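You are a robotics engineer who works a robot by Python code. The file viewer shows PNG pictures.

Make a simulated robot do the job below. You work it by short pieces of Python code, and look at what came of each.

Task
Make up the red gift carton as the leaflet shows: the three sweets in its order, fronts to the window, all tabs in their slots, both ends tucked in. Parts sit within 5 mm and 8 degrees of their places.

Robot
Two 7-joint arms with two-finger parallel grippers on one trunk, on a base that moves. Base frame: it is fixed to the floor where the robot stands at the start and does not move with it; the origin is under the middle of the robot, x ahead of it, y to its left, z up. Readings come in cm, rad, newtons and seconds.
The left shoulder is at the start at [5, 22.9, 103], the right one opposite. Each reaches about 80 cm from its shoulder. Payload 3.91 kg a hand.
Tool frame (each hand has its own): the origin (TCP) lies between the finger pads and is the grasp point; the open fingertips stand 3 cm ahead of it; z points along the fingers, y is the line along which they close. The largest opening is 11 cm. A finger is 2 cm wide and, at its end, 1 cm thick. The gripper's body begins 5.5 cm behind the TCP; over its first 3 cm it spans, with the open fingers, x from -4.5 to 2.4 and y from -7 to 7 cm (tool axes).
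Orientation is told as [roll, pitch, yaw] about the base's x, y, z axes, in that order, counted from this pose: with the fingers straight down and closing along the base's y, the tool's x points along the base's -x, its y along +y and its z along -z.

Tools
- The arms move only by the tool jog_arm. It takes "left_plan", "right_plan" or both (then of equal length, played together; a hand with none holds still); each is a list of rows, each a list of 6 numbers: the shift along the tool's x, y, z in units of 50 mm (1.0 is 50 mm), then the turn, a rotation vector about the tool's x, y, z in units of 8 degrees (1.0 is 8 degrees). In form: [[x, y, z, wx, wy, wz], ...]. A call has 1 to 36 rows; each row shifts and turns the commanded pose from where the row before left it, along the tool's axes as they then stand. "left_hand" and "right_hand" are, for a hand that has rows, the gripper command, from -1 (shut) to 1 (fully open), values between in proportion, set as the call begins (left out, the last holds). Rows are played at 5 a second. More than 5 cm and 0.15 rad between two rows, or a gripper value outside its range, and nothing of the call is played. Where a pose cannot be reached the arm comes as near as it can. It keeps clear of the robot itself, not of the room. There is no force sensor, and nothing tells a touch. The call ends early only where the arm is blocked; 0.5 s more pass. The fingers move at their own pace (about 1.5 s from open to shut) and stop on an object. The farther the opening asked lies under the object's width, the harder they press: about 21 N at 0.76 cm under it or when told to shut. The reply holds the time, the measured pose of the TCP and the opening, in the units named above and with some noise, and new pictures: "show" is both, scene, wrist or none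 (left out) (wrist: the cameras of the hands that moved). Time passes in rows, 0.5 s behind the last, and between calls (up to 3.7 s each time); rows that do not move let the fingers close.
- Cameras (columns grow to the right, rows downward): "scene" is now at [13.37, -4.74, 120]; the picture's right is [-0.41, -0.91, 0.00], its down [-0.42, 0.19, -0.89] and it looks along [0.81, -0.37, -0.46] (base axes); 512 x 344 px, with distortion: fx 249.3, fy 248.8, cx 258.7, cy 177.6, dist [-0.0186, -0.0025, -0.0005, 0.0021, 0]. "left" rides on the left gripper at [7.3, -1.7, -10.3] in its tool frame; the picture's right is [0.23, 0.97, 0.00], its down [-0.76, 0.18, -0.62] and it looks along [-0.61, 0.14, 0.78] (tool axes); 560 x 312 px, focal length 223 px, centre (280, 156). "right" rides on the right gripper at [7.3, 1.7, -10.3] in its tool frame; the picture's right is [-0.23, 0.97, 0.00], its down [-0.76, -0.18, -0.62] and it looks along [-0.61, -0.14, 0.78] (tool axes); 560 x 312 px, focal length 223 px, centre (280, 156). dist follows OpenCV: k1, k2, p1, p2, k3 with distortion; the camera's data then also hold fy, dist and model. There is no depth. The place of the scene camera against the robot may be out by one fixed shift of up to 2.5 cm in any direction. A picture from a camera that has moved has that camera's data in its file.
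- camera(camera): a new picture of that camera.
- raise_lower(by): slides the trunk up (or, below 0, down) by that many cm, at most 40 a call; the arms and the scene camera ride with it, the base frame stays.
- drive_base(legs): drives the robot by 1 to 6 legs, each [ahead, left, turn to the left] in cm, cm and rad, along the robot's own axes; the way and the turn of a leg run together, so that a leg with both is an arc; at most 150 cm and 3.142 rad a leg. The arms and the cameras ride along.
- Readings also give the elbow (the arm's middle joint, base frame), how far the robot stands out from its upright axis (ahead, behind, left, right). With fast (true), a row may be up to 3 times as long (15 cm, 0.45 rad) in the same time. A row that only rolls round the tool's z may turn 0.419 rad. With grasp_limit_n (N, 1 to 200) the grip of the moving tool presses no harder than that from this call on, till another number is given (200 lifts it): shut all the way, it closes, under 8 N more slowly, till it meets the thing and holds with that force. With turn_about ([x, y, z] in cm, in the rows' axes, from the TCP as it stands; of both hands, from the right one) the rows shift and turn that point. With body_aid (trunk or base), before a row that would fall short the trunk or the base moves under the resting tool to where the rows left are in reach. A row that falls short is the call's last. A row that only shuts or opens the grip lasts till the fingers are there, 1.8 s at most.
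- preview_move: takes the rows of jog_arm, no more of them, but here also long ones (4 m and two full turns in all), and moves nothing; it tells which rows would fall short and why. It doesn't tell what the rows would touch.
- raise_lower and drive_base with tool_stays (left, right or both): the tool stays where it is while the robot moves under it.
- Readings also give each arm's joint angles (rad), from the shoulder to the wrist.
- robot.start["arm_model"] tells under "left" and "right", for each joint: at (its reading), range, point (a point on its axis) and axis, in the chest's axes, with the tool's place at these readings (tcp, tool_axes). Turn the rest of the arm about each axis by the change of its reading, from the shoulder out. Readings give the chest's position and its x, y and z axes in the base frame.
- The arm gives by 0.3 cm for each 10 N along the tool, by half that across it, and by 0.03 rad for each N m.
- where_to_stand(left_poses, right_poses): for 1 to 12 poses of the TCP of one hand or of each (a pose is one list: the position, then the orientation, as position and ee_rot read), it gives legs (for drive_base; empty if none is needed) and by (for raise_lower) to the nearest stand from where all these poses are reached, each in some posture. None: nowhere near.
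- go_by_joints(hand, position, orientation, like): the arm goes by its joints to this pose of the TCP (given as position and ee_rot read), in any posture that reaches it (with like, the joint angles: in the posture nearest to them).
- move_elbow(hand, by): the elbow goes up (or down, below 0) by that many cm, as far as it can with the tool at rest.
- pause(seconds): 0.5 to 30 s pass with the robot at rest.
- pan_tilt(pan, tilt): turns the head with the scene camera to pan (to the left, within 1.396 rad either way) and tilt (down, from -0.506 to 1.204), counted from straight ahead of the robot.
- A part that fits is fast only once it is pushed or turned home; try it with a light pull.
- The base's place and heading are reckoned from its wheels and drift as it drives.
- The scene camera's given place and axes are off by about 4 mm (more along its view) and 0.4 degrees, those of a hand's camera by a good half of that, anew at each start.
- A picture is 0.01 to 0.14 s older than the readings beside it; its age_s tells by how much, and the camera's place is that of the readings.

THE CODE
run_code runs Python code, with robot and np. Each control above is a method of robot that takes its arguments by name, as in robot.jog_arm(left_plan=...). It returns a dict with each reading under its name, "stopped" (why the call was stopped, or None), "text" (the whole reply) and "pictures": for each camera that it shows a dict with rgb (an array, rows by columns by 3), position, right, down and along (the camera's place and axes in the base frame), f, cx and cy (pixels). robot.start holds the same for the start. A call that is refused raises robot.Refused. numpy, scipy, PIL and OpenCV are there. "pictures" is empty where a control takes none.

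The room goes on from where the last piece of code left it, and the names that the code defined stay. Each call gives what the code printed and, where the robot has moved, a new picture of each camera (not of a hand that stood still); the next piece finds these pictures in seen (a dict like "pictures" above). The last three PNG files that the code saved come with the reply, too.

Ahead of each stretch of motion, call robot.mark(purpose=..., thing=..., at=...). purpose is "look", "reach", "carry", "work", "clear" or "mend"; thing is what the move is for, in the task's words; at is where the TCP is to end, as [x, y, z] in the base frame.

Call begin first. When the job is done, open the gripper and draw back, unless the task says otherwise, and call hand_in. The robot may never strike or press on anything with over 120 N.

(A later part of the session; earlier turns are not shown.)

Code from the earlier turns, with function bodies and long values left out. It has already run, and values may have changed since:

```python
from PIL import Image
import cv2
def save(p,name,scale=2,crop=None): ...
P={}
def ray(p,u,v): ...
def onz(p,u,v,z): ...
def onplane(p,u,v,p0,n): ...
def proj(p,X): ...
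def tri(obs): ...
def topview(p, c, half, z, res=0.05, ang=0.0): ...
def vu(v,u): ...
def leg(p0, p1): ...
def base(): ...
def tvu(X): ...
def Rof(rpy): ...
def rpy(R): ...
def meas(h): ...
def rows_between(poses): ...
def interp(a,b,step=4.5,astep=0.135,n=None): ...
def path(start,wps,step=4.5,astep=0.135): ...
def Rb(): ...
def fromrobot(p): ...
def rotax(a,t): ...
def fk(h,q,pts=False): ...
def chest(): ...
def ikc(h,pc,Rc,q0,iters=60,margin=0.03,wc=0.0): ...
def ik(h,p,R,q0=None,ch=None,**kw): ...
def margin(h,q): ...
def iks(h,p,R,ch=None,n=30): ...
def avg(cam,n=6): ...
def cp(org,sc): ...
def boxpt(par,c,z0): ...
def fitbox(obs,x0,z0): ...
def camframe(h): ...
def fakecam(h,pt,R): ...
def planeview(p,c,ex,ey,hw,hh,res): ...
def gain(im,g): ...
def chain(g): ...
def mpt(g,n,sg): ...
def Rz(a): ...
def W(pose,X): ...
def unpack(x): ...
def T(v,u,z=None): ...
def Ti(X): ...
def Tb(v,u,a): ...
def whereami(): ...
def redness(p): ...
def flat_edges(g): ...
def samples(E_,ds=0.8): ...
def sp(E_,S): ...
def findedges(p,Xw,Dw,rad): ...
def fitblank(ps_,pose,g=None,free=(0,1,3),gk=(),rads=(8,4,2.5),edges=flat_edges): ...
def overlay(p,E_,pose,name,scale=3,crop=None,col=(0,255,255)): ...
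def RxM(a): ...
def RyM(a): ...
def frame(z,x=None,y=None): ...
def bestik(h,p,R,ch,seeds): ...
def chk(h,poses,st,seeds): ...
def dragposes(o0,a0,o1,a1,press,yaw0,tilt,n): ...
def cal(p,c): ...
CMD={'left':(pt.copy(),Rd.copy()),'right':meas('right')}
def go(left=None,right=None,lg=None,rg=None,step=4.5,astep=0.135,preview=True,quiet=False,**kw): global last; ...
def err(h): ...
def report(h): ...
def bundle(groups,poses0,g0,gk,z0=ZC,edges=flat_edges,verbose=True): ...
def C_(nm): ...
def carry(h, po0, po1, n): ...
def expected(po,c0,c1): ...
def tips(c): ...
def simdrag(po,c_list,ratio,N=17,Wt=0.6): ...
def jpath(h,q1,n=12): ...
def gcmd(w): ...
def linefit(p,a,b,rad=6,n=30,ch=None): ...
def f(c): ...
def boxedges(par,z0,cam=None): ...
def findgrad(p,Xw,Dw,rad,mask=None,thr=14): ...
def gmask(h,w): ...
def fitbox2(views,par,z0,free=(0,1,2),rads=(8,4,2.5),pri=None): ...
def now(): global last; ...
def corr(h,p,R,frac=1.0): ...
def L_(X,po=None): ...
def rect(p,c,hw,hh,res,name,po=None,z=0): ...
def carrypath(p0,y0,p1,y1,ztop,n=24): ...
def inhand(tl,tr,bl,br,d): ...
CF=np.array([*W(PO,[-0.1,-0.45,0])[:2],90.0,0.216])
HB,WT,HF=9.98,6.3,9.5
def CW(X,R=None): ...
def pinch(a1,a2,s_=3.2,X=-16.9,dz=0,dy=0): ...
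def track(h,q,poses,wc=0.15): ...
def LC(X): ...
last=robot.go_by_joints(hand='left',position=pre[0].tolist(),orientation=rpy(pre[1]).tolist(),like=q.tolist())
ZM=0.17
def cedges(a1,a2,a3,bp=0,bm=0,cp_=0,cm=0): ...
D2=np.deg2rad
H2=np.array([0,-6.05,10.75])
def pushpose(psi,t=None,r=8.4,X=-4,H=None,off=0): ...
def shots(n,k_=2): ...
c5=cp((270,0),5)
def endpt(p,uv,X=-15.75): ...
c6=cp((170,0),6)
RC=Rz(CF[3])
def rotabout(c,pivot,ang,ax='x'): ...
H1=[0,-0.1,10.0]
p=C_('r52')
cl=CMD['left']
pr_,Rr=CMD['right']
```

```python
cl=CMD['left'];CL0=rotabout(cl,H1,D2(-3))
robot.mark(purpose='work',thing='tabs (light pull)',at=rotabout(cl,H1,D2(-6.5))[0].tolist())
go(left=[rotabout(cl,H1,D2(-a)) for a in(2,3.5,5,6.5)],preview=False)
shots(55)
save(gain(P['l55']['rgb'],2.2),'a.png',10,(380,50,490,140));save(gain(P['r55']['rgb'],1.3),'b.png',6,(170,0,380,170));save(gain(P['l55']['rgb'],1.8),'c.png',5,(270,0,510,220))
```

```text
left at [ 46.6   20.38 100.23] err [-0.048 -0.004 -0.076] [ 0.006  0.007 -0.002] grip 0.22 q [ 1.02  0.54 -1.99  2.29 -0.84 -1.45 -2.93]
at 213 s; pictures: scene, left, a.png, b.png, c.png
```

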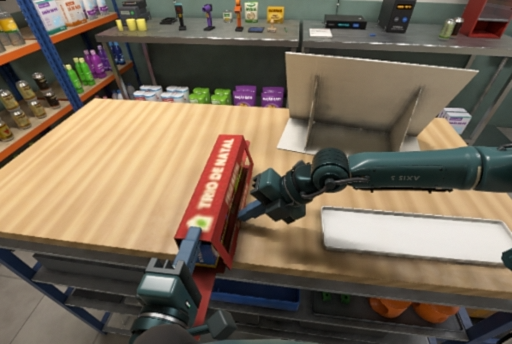

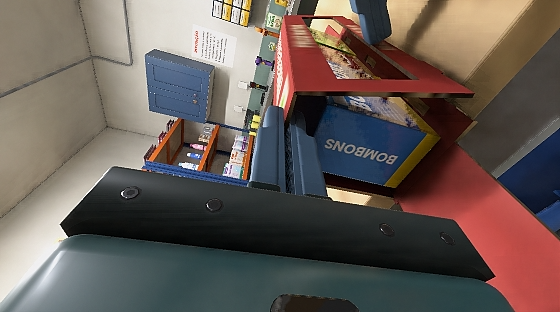

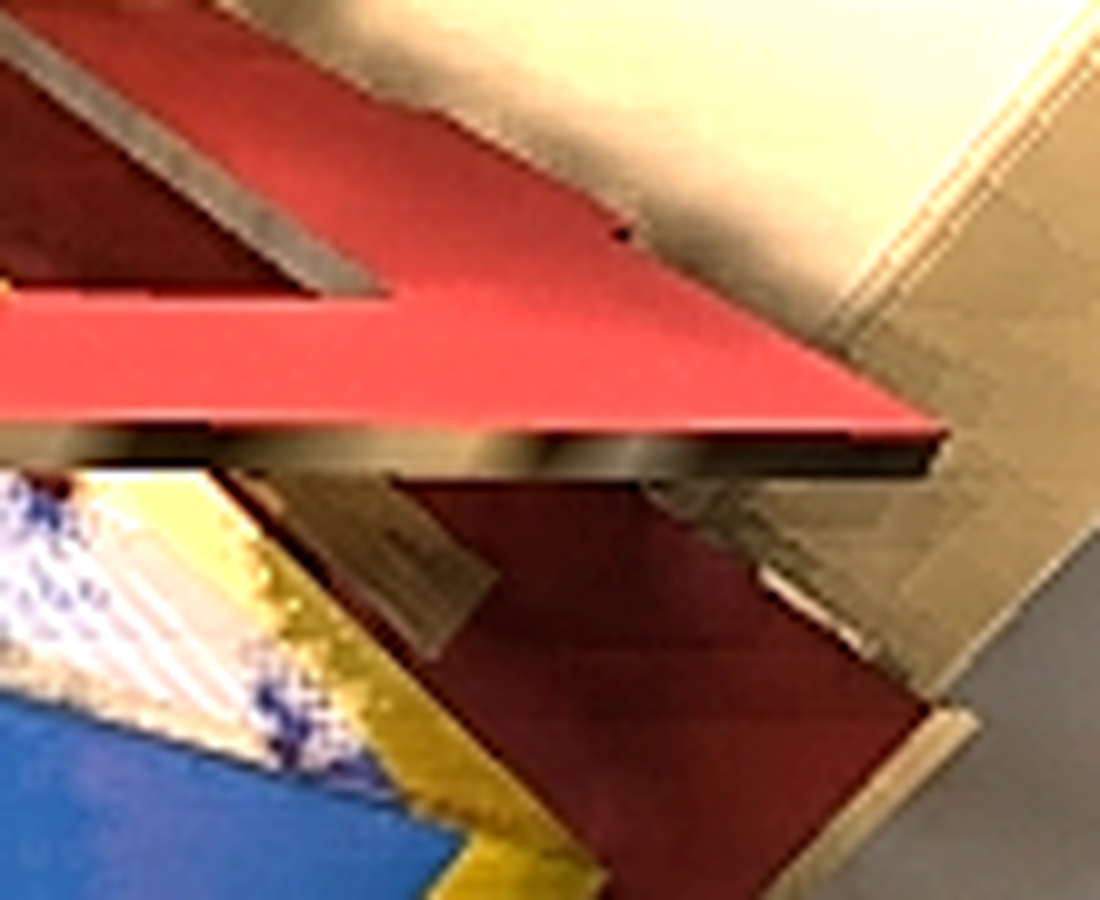

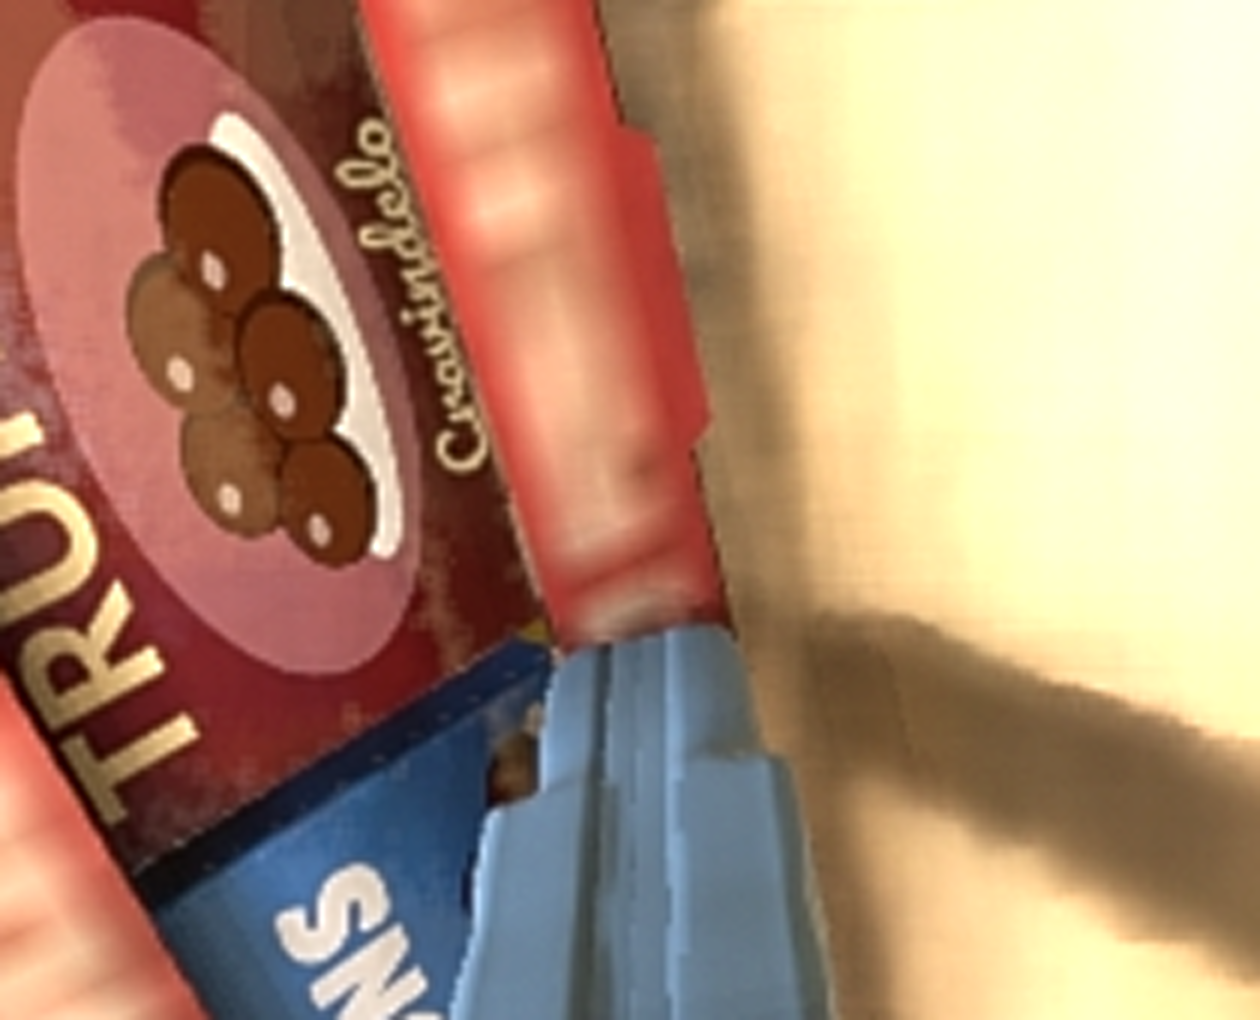

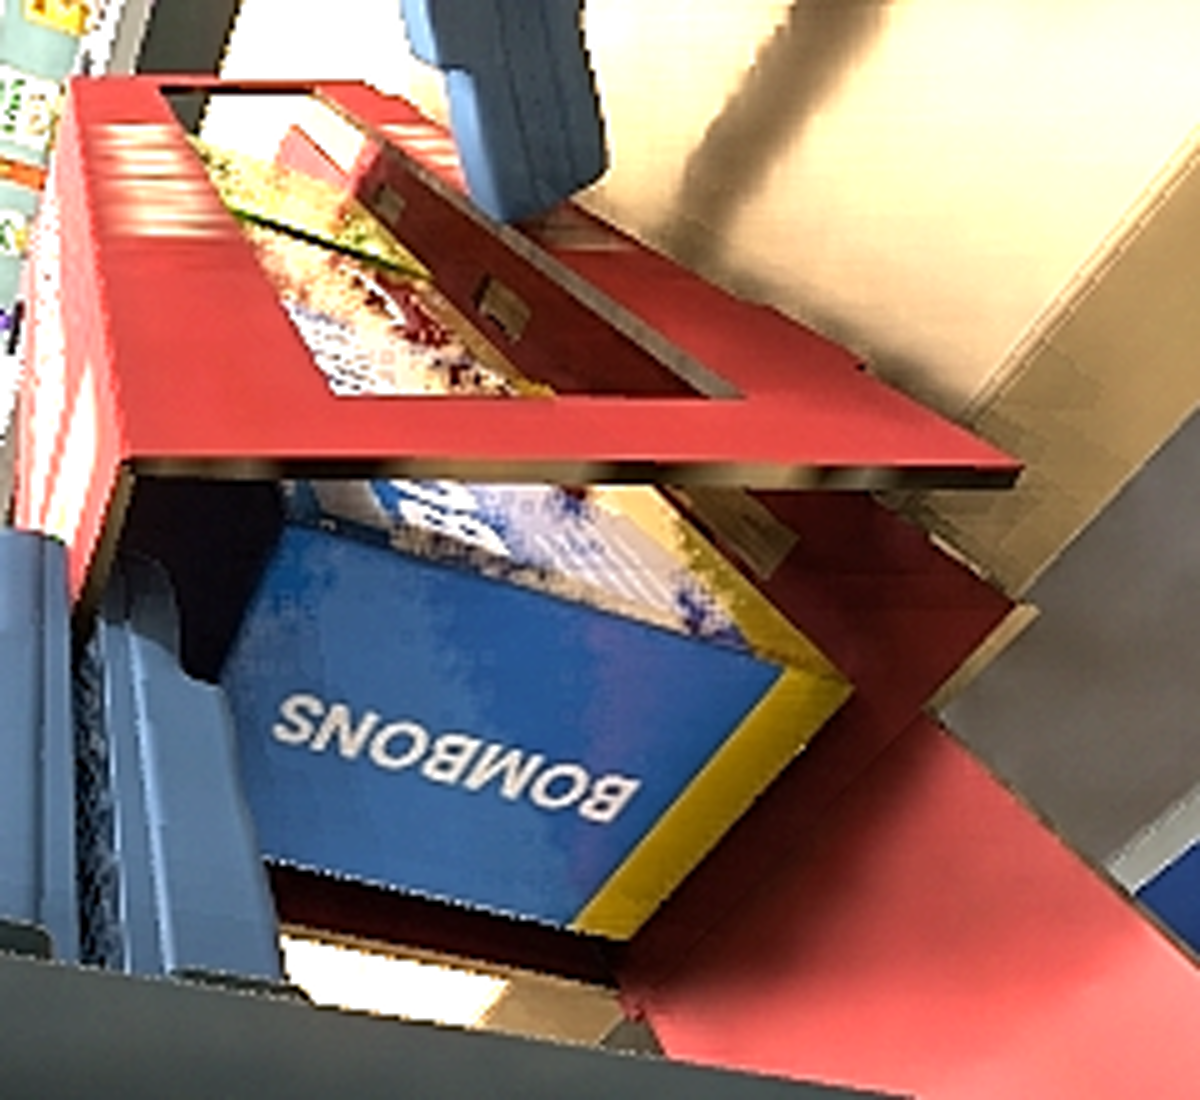

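```python
pr_,Rr=CMD['right'];tgm=np.array([60.35,17.61,93.28])+RC@[0,-0.15,0.35]
robot.mark(purpose='mend',thing='tabs into their slots',at=tgm.tolist())
d=tgm-meas('right')[0];print(RC.T@d)
go(right=[(pr_+d*0.6+[0,0,-0.15],Rr,0.6),(pr_+d,Rr,0.35)],preview=False);print(RC.T@(tgm-meas('right')[0]))
shots(56)
save(gain(P['l56']['rgb'],2.2),'a.png',10,(380,60,490,150));save(gain(P['r56']['rgb'],1.3),'b.png',6,(170,0,380,170))
```

```text
[-0.057  1.736 -0.86 ]
right at [60.44 17.37 93.51] err [-0.041  0.109 -0.237] [ 0.001  0.003 -0.001] grip 0.0 q [ 1.09  0.97 -1.5   1.99 -1.88  0.57  1.47]
[-0.036  0.104  0.12 ]
at 214 s; pictures: scene, right, a.png, b.png
```

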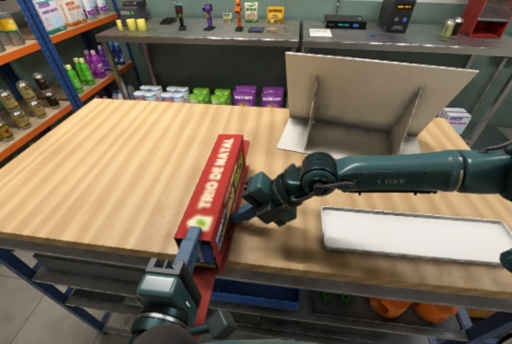

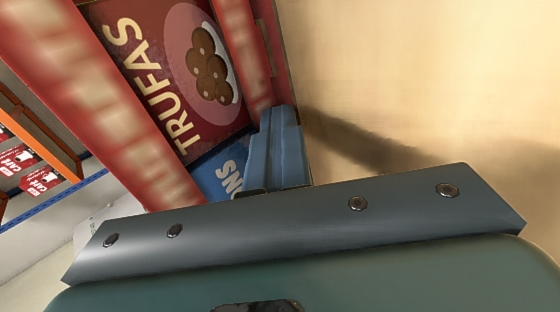

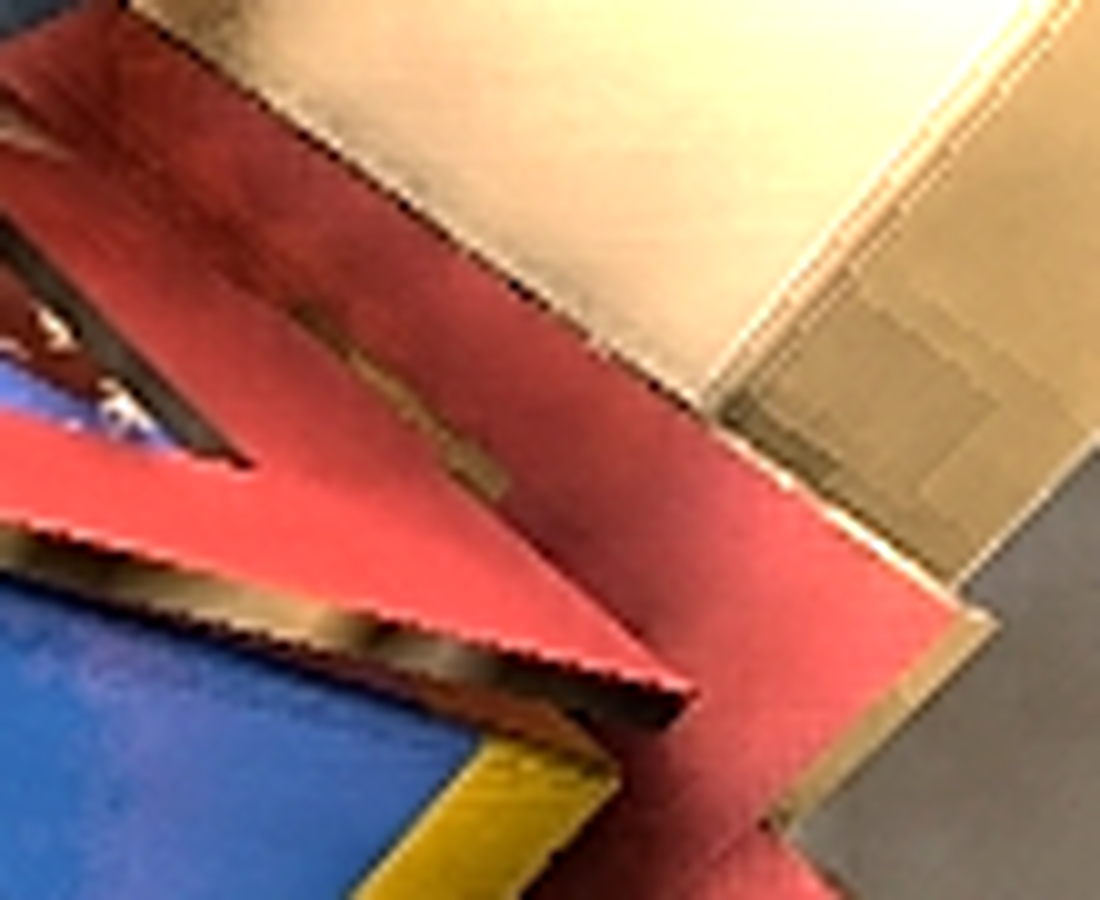

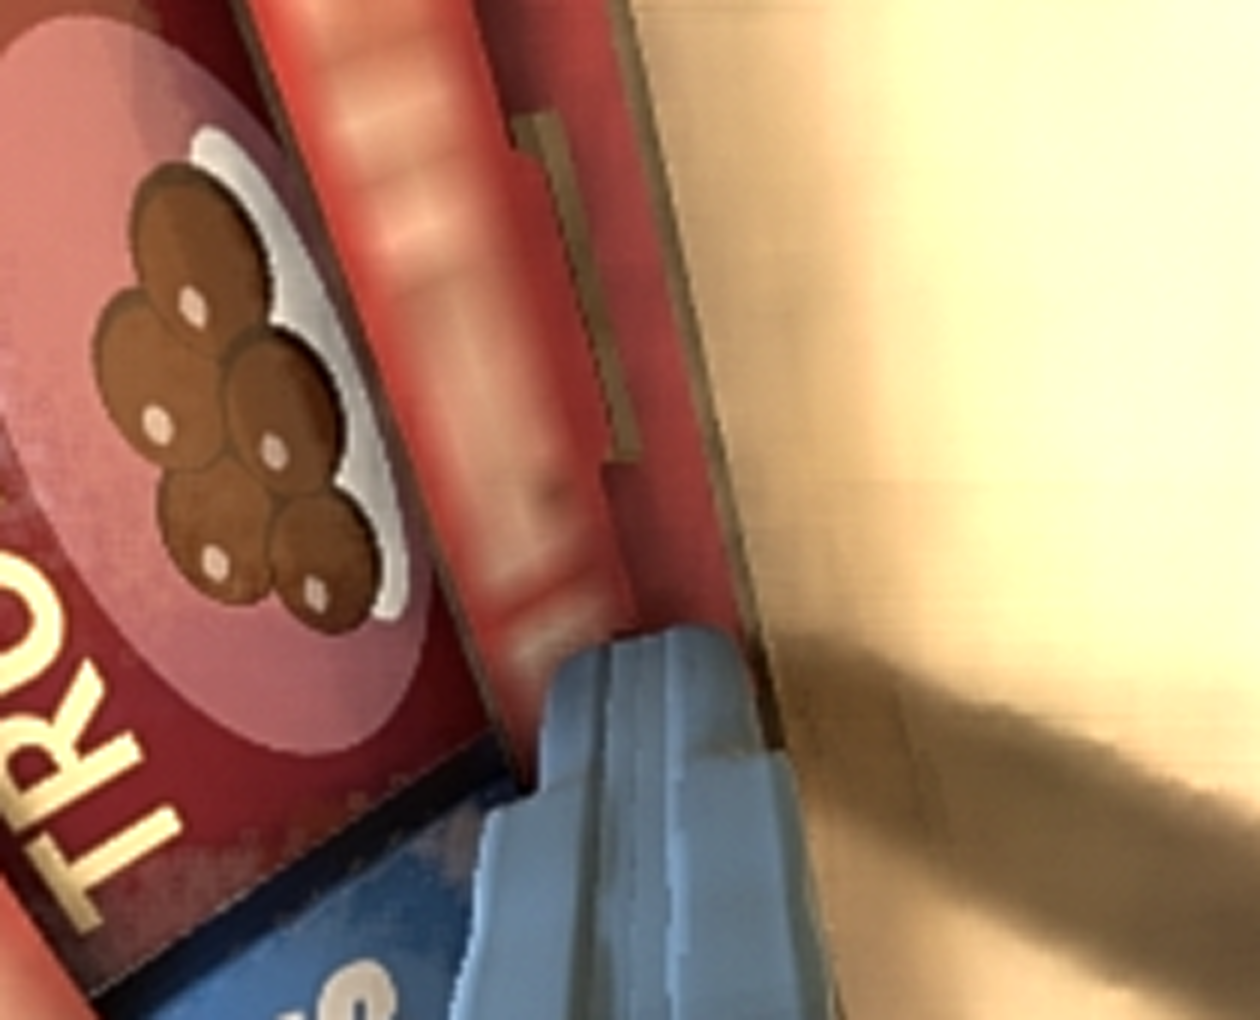

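```python
import inspect
print(CF); print(CMD); print(CL0)
report('left'); report('right')
print(sorted(P.keys())[-12:])
```

```text
[62.43  27.309 90.     0.216]
{'left': (array([ 46.648,  20.384, 100.306]), array([[ 0.214,  0.013,  0.977],
       [-0.975, -0.058,  0.214],
       [ 0.059, -0.998,  0.   ]])), 'right': (array([60.481, 17.261, 93.747]), array([[ 0.977,  0.148, -0.155],
       [ 0.214, -0.673,  0.708],
       [-0.   , -0.725, -0.689]]))}
(array([ 46.65 ,  20.372, 100.105]), array([[ 0.214, -0.   ,  0.977],
       [-0.977,  0.002,  0.214],
       [-0.002, -1.   ,  0.   ]]))
left at [ 46.59  20.39 100.28] err [-0.058  0.006 -0.026] [ 0.001  0.005 -0.003] grip 0.22 q [ 1.02  0.54 -1.99  2.29 -0.85 -1.45 -2.93]
right at [60.44 17.37 93.51] err [-0.041  0.109 -0.237] [ 0.001  0.003 -0.001] grip 0.0 q [ 1.09  0.97 -1.5   1.99 -1.88  0.57  1.47]
['s5', 's50', 's51', 's52', 's53', 's54', 's55', 's56', 's6', 's7', 's8', 's9']
at 214 s; pictures: none, as the robot has not moved
```

```python
shots(57,3)
save(P['l57'],'a.png',2.4);save(P['r57'],'b.png',2.4);save(P['s57'],'c.png',2.6)
print(LC(meas('left')[0]),LC(meas('right')[0]))
print(H1,H2,HB,WT,HF,ZM)
```

```text
[-16.955  -3.363  10.28 ] [-4.074 -9.282  3.51 ]
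[0, -0.1, 10.0] [ 0.   -6.05 10.75] 9.98 6.3 9.5 0.17
at 214 s; pictures: a.png, b.png, c.png
```

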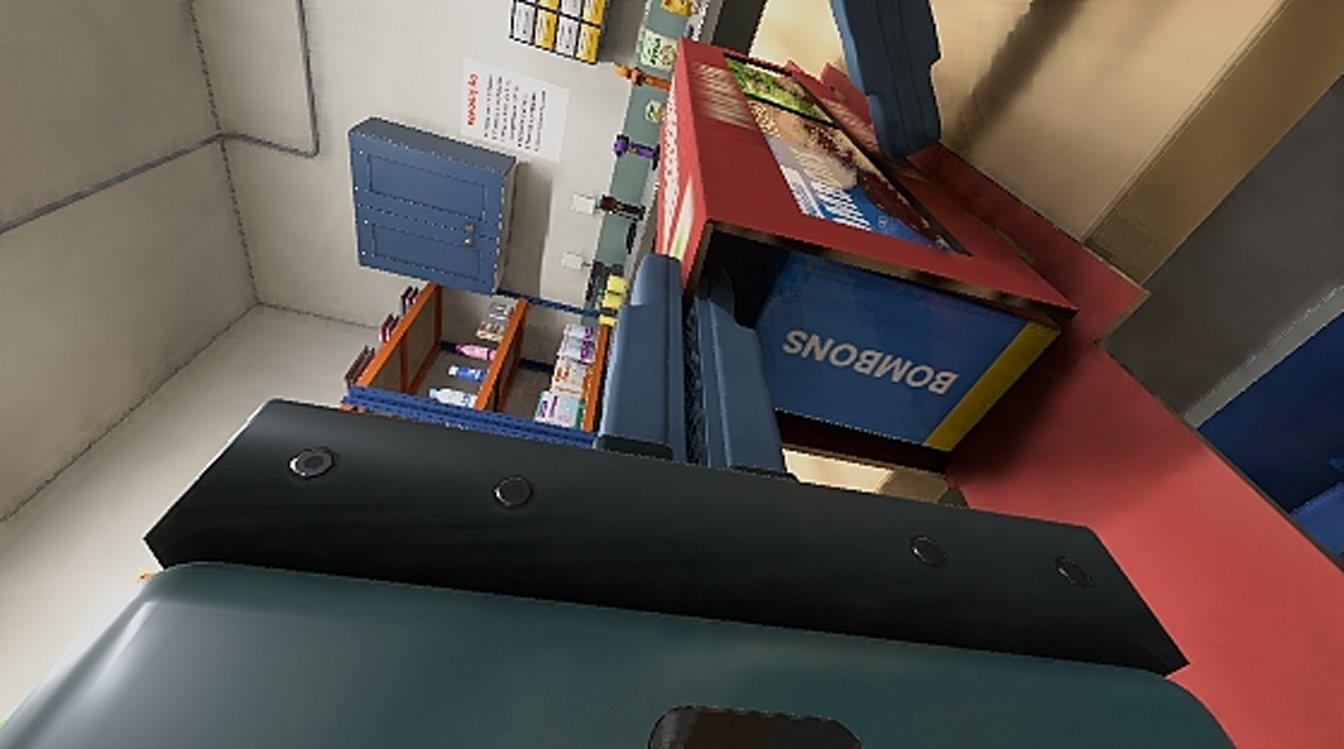

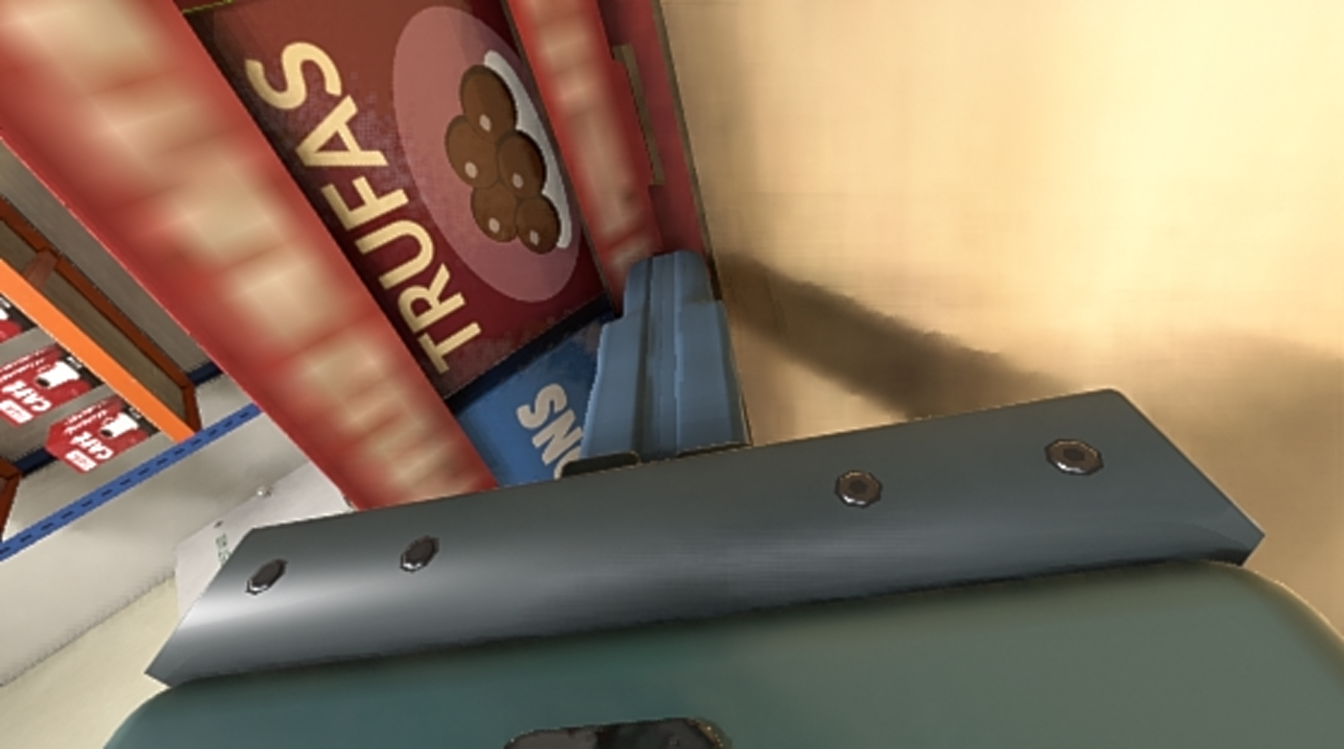

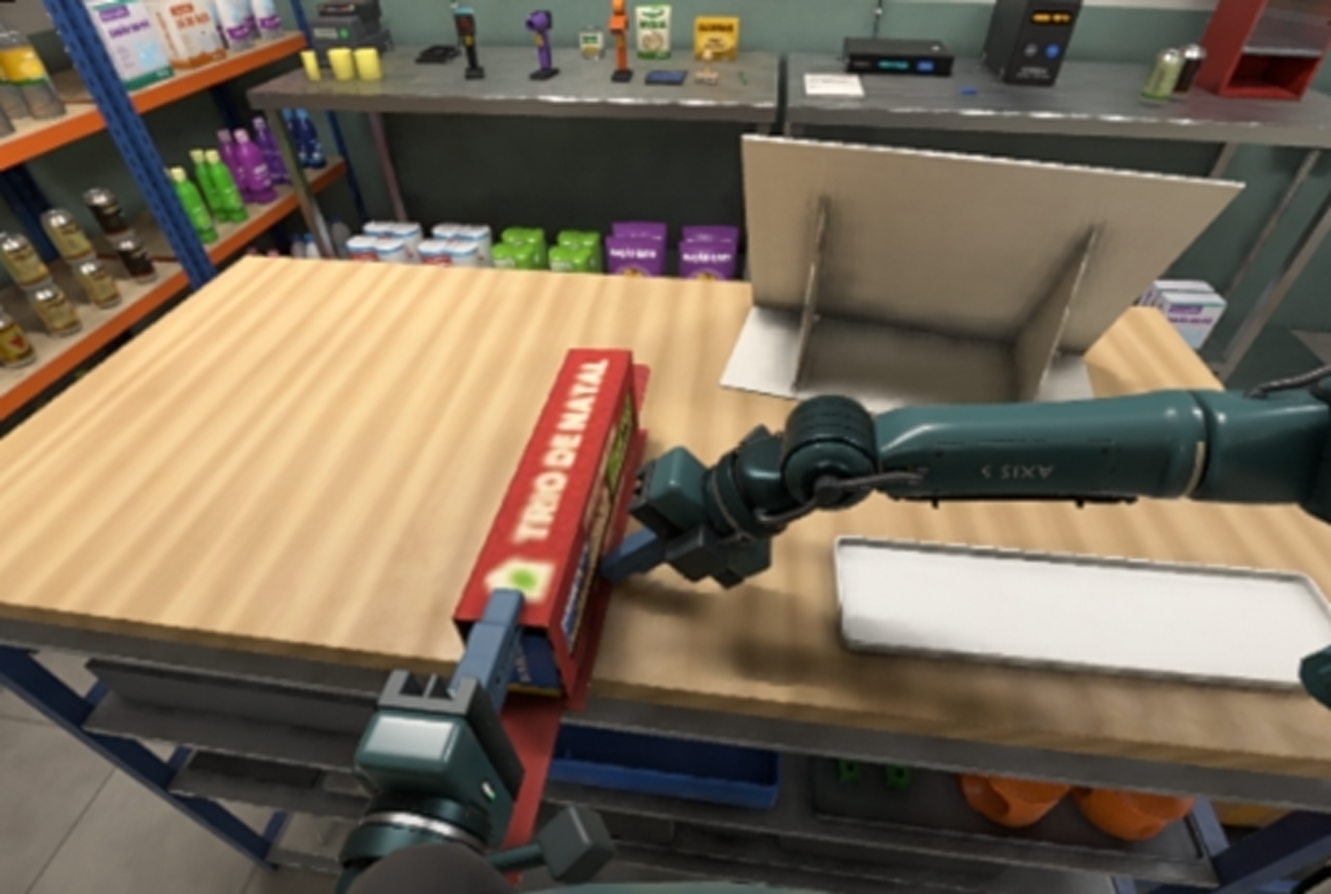

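```python
p=avg('right',8);P['r57']=p
ims=[]
for nm in ['r53','r54','r55','r57']:
    im=P[nm]['rgb'][0:130,220:310]
    ims.append(cv2.resize(np.ascontiguousarray(im),None,fx=5,fy=5,interpolation=cv2.INTER_CUBIC))
    print(nm,LC(P[nm]['position']))
Image.fromarray(np.hstack(ims)).save('a.png')
ims=[]
P['l57']=avg('left',8)
for nm in ['l53','l54','l55','l57']:
    im=P[nm]['rgb'][10:160,320:490]
    ims.append(cv2.resize(np.ascontiguousarray(im),None,fx=4,fy=4,interpolation=cv2.INTER_CUBIC))
    print(nm,LC(P[nm]['position']))
Image.fromarray(np.vstack([np.hstack(ims[:2]),np.hstack(ims[2:])])).save('b.png')
```

```text
r53 [  3.196 -17.675   8.78 ]
r54 [  3.119 -19.705  10.07 ]
r55 [  3.186 -19.679  10.25 ]
r57 [  3.134 -17.958   9.2  ]
l53 [-26.97  -10.841  11.48 ]
l54 [-26.976 -10.819  11.47 ]
l55 [-27.149 -10.535  12.46 ]
l57 [-27.154 -10.513  12.5  ]
at 214 s; pictures: a.png, b.png
```

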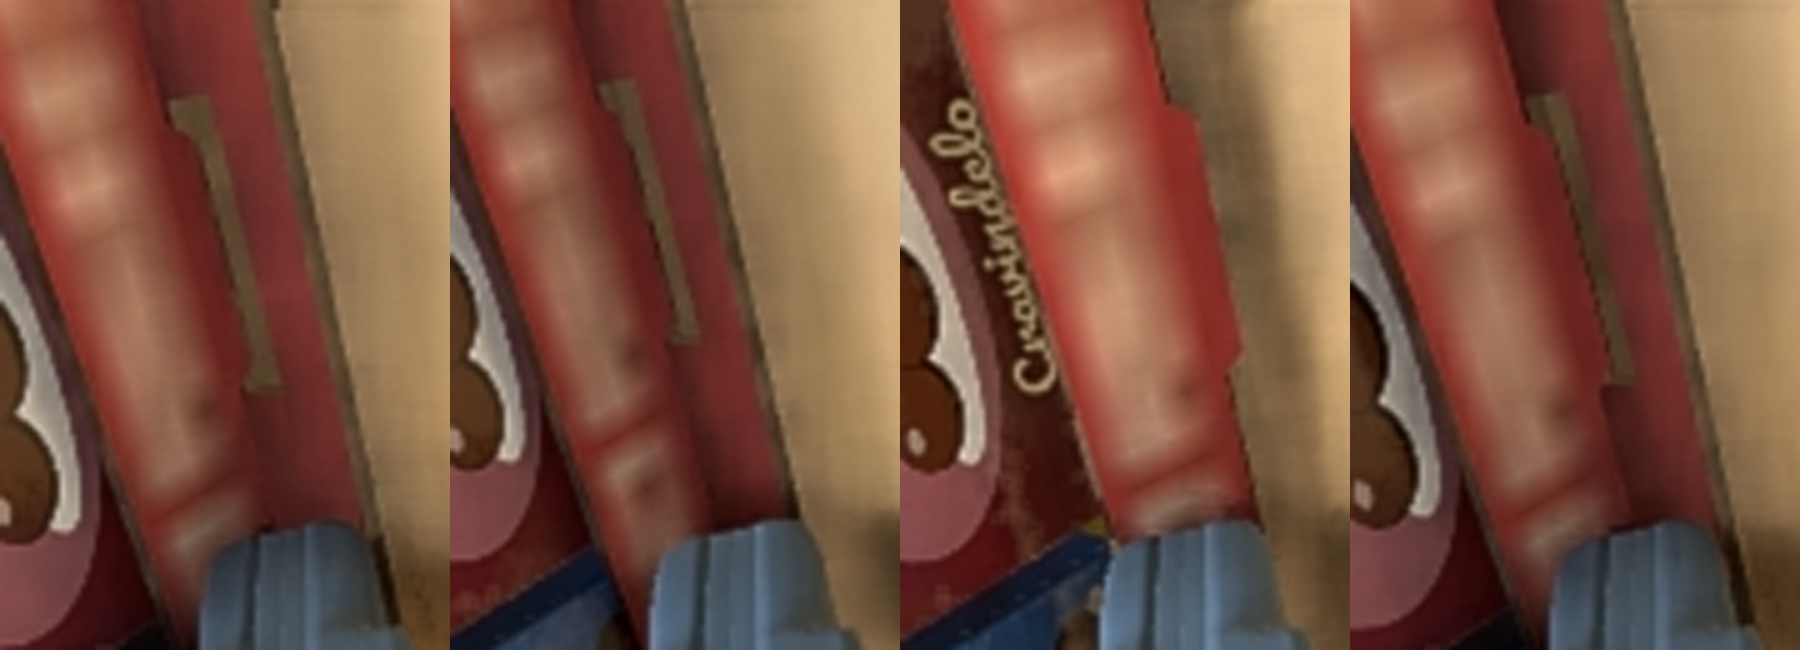

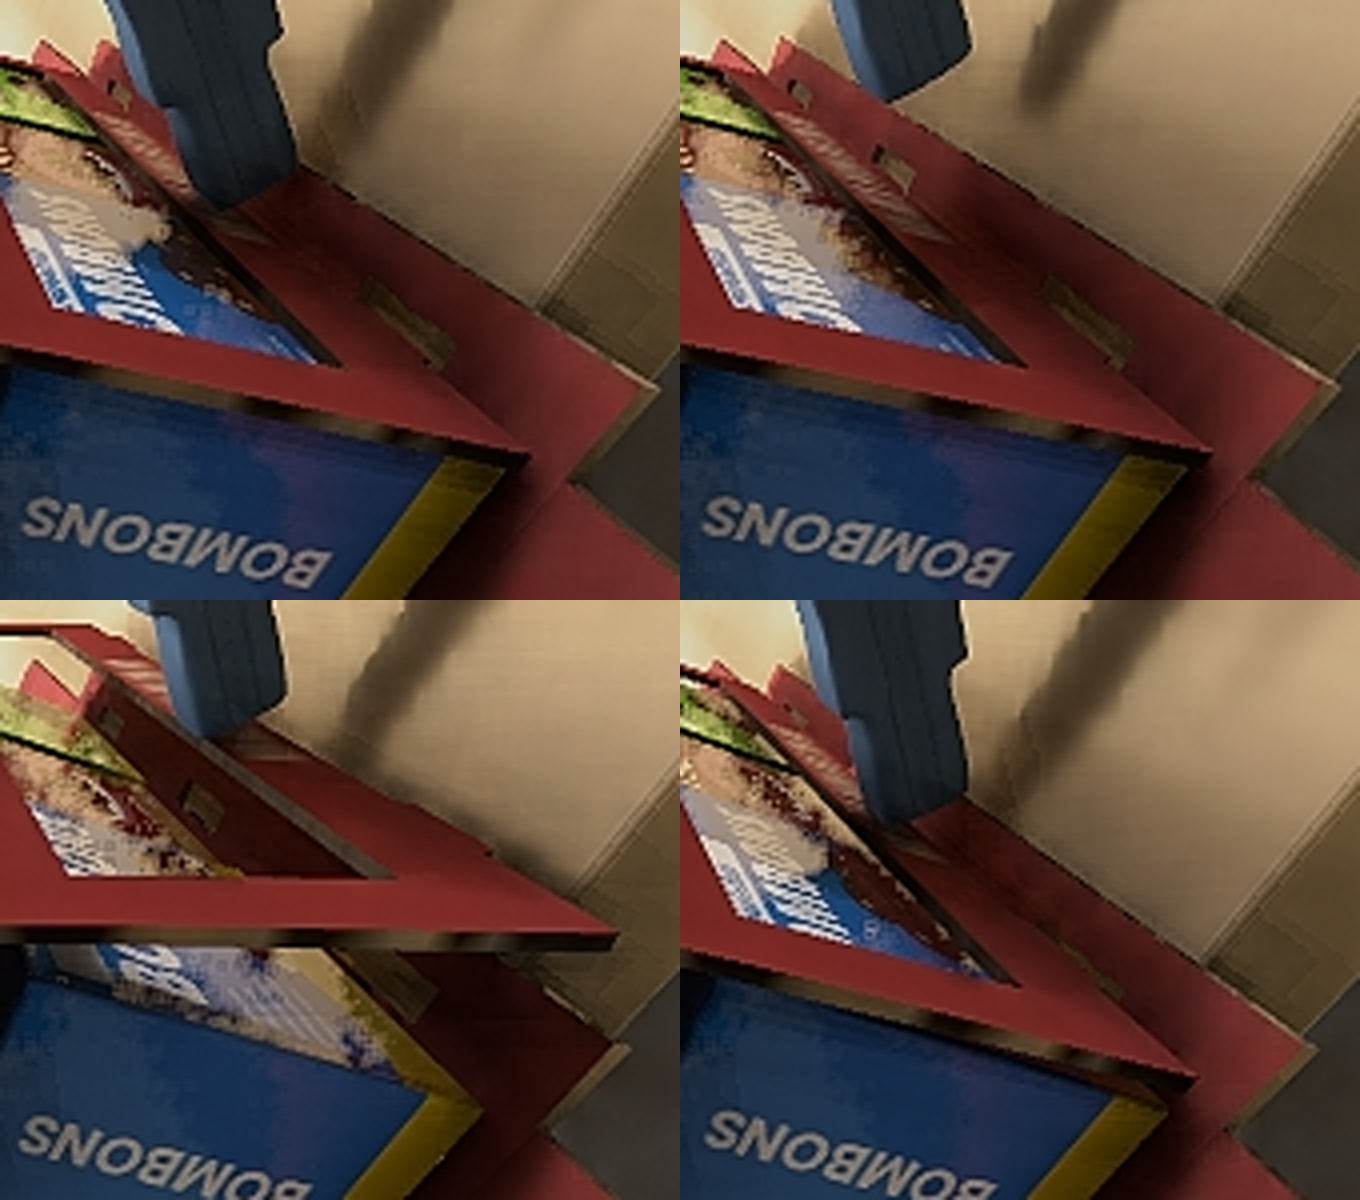

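```python
def mos(x,y,ox,oy,s,x0,y0): return ((x-ox+0.5)/s-0.5+x0,(y-oy+0.5)/s-0.5+y0)
for nm,pts in {'l53':[(529,457,0,0),(523,471,0,0)],'l54':[(1211,454,680,0),(1205,470,680,0)],'l57':[(1196,1078,680,600),(1190,1093,680,600)]}.items():
    for x,y,ox,oy in pts: print(nm,endpt(C_(nm),mos(x,y,ox,oy,4,320,10)))
# floor corners
for nm,pts in {'l53':[(657,387,0,0),(575,482,0,0)],'l54':[(1338,387,680,0),(1255,482,680,0)],'l57':[(1316,1045,680,600),(1238,1133,680,600)]}.items():
    for x,y,ox,oy in pts: print(nm,'floor',LC(onz(C_(nm),*mos(x,y,ox,oy,4,320,10),90.1)))
# right cam: slot corners, tab tip, shoulder
for nm,ox,slot,tab,sh in [('r53',0,[(168,101),(208,96),(281,389),(247,392)],[(192,140),(251,365)],[(172,128)]),('r54',450,[(600,85),(633,80),(697,342),(672,345)],[(626,122),(675,320)],[(610,110)]),('r57',1350,[(1527,97),(1566,92),(1635,383),(1603,387)],[(1553,137),(1612,360)],[(1530,125)])]:
    p=C_(nm)
    print(nm,'slot',[np.round(LC(onz(p,*mos(x,y,ox,0,5,220,0),90.22)),2) for x,y in slot])
    for Z in (0,0.22,0.45,0.7): print('  tab@',Z,[np.round(LC(onz(p,*mos(x,y,ox,0,5,220,0),90+Z)),2) for x,y in tab],'sh',[np.round(LC(onz(p,*mos(x,y,ox,0,5,220,0),90.42+Z)),2) for x,y in sh])
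```

```text
l53 [-15.75   -6.31    0.641]
l53 [-15.75   -6.086   0.573]
l54 [-15.75   -6.327   0.633]
l54 [-15.75   -6.075   0.544]
l57 [-15.75   -6.606   0.752]
l57 [-15.75   -6.361   0.644]
l53 floor [-16.168  -7.732   0.1  ]
l53 floor [-16.122  -6.224   0.1  ]
l54 floor [-16.194  -7.709   0.1  ]
l54 floor [-16.135  -6.197   0.1  ]
l57 floor [-16.295  -7.705   0.1  ]
l57 floor [-16.382  -6.211   0.1  ]
r53 slot [array([ 1.79, -5.9 ,  0.22]), array([ 1.79, -6.63,  0.22]), array([-1.43, -6.64,  0.22]), array([-1.54, -5.93,  0.22])]
  tab@ 0 [array([ 1.34, -5.85,  0.  ]), array([-1.28, -5.86,  0.  ])] sh [array([ 1.56, -6.12,  0.42])]
  tab@ 0.22 [array([ 1.39, -6.15,  0.22]), array([-1.17, -6.16,  0.22])] sh [array([ 1.6 , -6.42,  0.64])]
  tab@ 0.45 [array([ 1.43, -6.46,  0.45]), array([-1.05, -6.47,  0.45])] sh [array([ 1.65, -6.74,  0.87])]
  tab@ 0.7 [array([ 1.49, -6.8 ,  0.7 ]), array([-0.92, -6.81,  0.7 ])] sh [array([ 1.7 , -7.08,  1.12])]
r54 slot [array([ 1.68, -5.9 ,  0.22]), array([ 1.68, -6.61,  0.22]), array([-1.59, -6.53,  0.22]), array([-1.68, -5.92,  0.22])]
  tab@ 0 [array([ 1.19, -5.94,  0.  ]), array([-1.4 , -5.85,  0.  ])] sh [array([ 1.42, -6.24,  0.42])]
  tab@ 0.22 [array([ 1.23, -6.24,  0.22]), array([-1.3 , -6.15,  0.22])] sh [array([ 1.46, -6.55,  0.64])]
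  tab@ 0.45 [array([ 1.27, -6.55,  0.45]), array([-1.2 , -6.47,  0.45])] sh [array([ 1.5 , -6.87,  0.87])]
  tab@ 0.7 [array([ 1.32, -6.89,  0.7 ]), array([-1.08, -6.81,  0.7 ])] sh [array([ 1.54, -7.22,  1.12])]
r57 slot [array([ 1.66, -5.82,  0.22]), array([ 1.66, -6.55,  0.22]), array([-1.65, -6.51,  0.22]), array([-1.78, -5.82,  0.22])]
  tab@ 0 [array([ 1.18, -5.82,  0.  ]), array([-1.49, -5.87,  0.  ])] sh [array([ 1.41, -6.01,  0.42])]
  tab@ 0.22 [array([ 1.23, -6.11,  0.22]), array([-1.38, -6.16,  0.22])] sh [array([ 1.46, -6.31,  0.64])]
  tab@ 0.45 [array([ 1.28, -6.42,  0.45]), array([-1.27, -6.46,  0.45])] sh [array([ 1.5 , -6.62,  0.87])]
  tab@ 0.7 [array([ 1.33, -6.75,  0.7 ]), array([-1.14, -6.79,  0.7 ])] sh [array([ 1.55, -6.96,  1.12])]
at 214 s; pictures: none, as the robot has not moved
```

```python
w1=rotabout(CMD['left'],H1,D2(3.0));w2=rotabout(CMD['left'],H1,D2(6.0))
robot.mark(purpose='work',thing='tabs into their slots',at=list(w2[0]))
go(left=[w1,w2])
shots(58,5)
im=np.hstack([cv2.resize(np.ascontiguousarray(P[nm]['rgb'][0:130,220:310]),None,fx=5,fy=5,interpolation=cv2.INTER_CUBIC) for nm in['r53','r57','r58']]);Image.fromarray(im).save('a.png')
im=np.hstack([cv2.resize(np.ascontiguousarray(P[nm]['rgb'][10:160,320:490]),None,fx=4,fy=4,interpolation=cv2.INTER_CUBIC) for nm in['l53','l58']]);Image.fromarray(im).save('b.png')
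print(LC(meas('left')[0]),LC(meas('right')[0]))
```

```text
left at [46.55 20.41 99.88] err [-0.101  0.04  -0.082] [-0.007 -0.004 -0.004] grip 0.19 q [ 1.04  0.52 -2.03  2.27 -0.85 -1.47 -3.  ]
[-16.99   -3.335   9.88 ] [-4.089 -9.258  3.49 ]
at 215 s; pictures: scene, left, a.png, b.png
```

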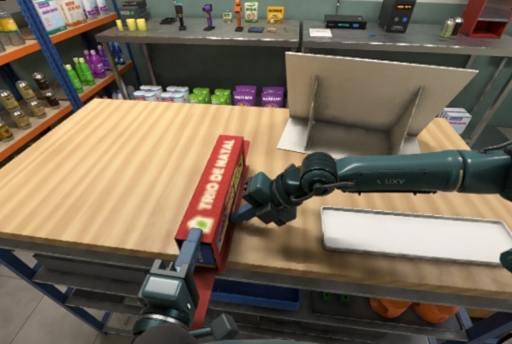

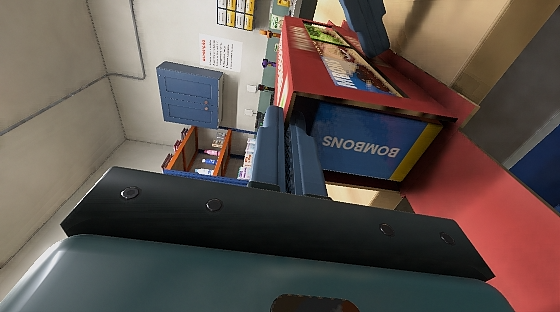

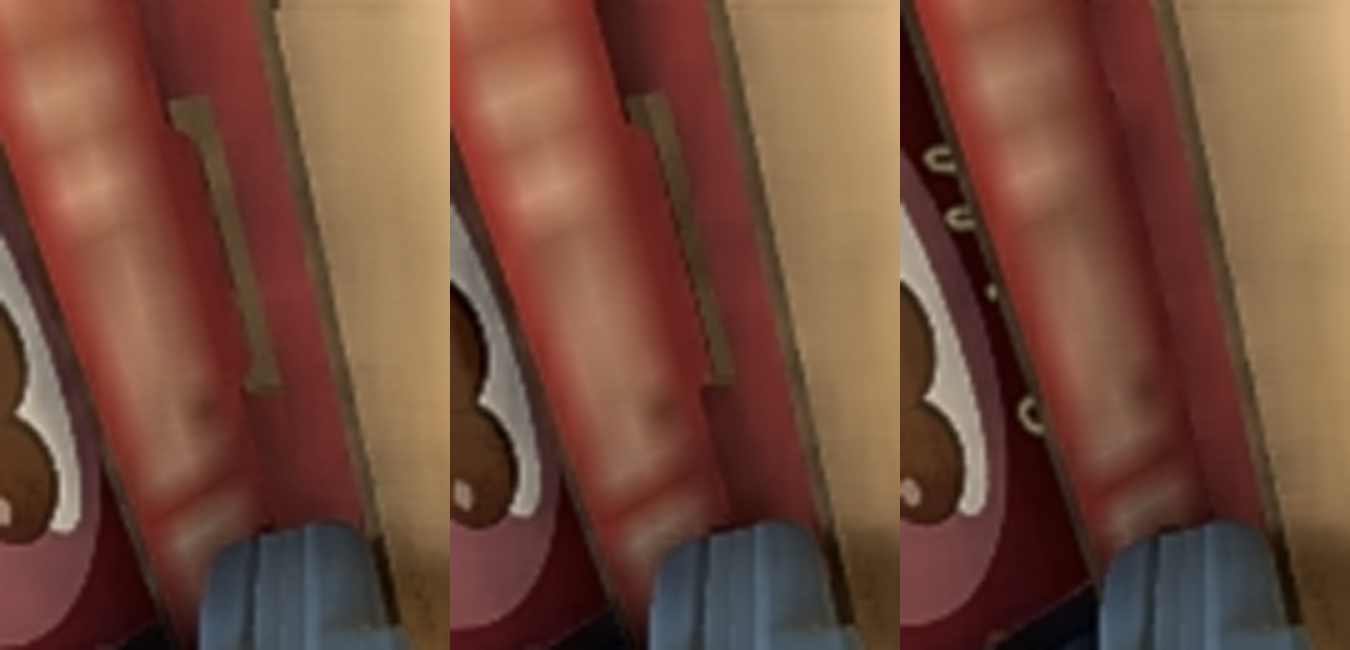

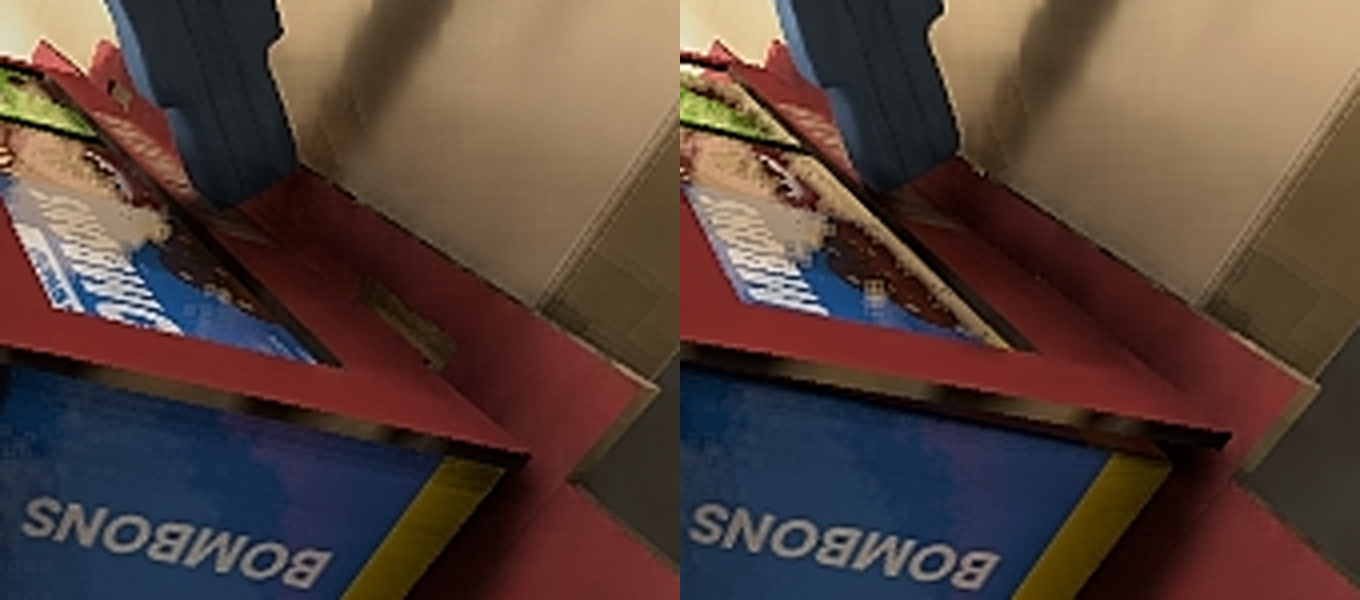

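```python
for x,y in [(1231,436),(1225,452)]: print(endpt(C_('l58'),mos(x,y,680,0,4,320,10)))
for x,y in [(1320,387),(1237,482)]: print('floor',LC(onz(C_('l58'),*mos(x,y,680,0,4,320,10),90.1)))
save(P['l58'],'a.png',5,(250,0,490,200))
overlay(C_('l58'),cedges(np.pi/2,np.pi/2+D2(2.5),np.pi/2-D2(2)),CF,'b.png',5,(250,0,490,200))
print({k:v for k,v in last.items() if k not in('pictures','text')})
```

```text
[-15.75   -6.626   0.28 ]
[-15.75   -6.379   0.19 ]
floor [-16.234  -7.67    0.1  ]
floor [-16.158  -6.139   0.1  ]
{'stopped': None, 'clock': 215.1, 'left_position': [46.55, 20.41, 99.88], 'left_ee_rot': [-1.573, -0.038, 1.783], 'left_grip_width': 0.19, 'left_joint angles': [1.042, 0.525, -2.03, 2.272, -0.853, -1.468, -2.995], 'left_elbow': [17.46, 43.73, 106.65], 'right_position': [60.42, 17.39, 93.49], 'right_ee_rot': [-0.813, -0.003, -2.927], 'right_grip_width': 0.0, 'right_joint angles': [1.089, 0.97, -1.501, 1.986, -1.878, 0.572, 1.471], 'right_elbow': [66.24, -25.26, 112.81], "left joints allow a turn about the tool's z of": [0.524, -5.585], 'trunk travel left (down, up)': [-43.6, 6.7], 'robot x, y, heading': [19.11, -3.17, 0.688], 'stands out': [49.5, 29.5, 43.6, 53.6], 'chest position': [19.01, -2.82, 121.55], 'chest axes': [[0.7713, 0.6365, -0.0001], [-0.6365, 0.7713, 0.0001], [0.0001, 0.0, 1.0]], 'head pan, tilt': [-0.349, 0.749]}
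at 215 s; pictures: a.png, b.png
```

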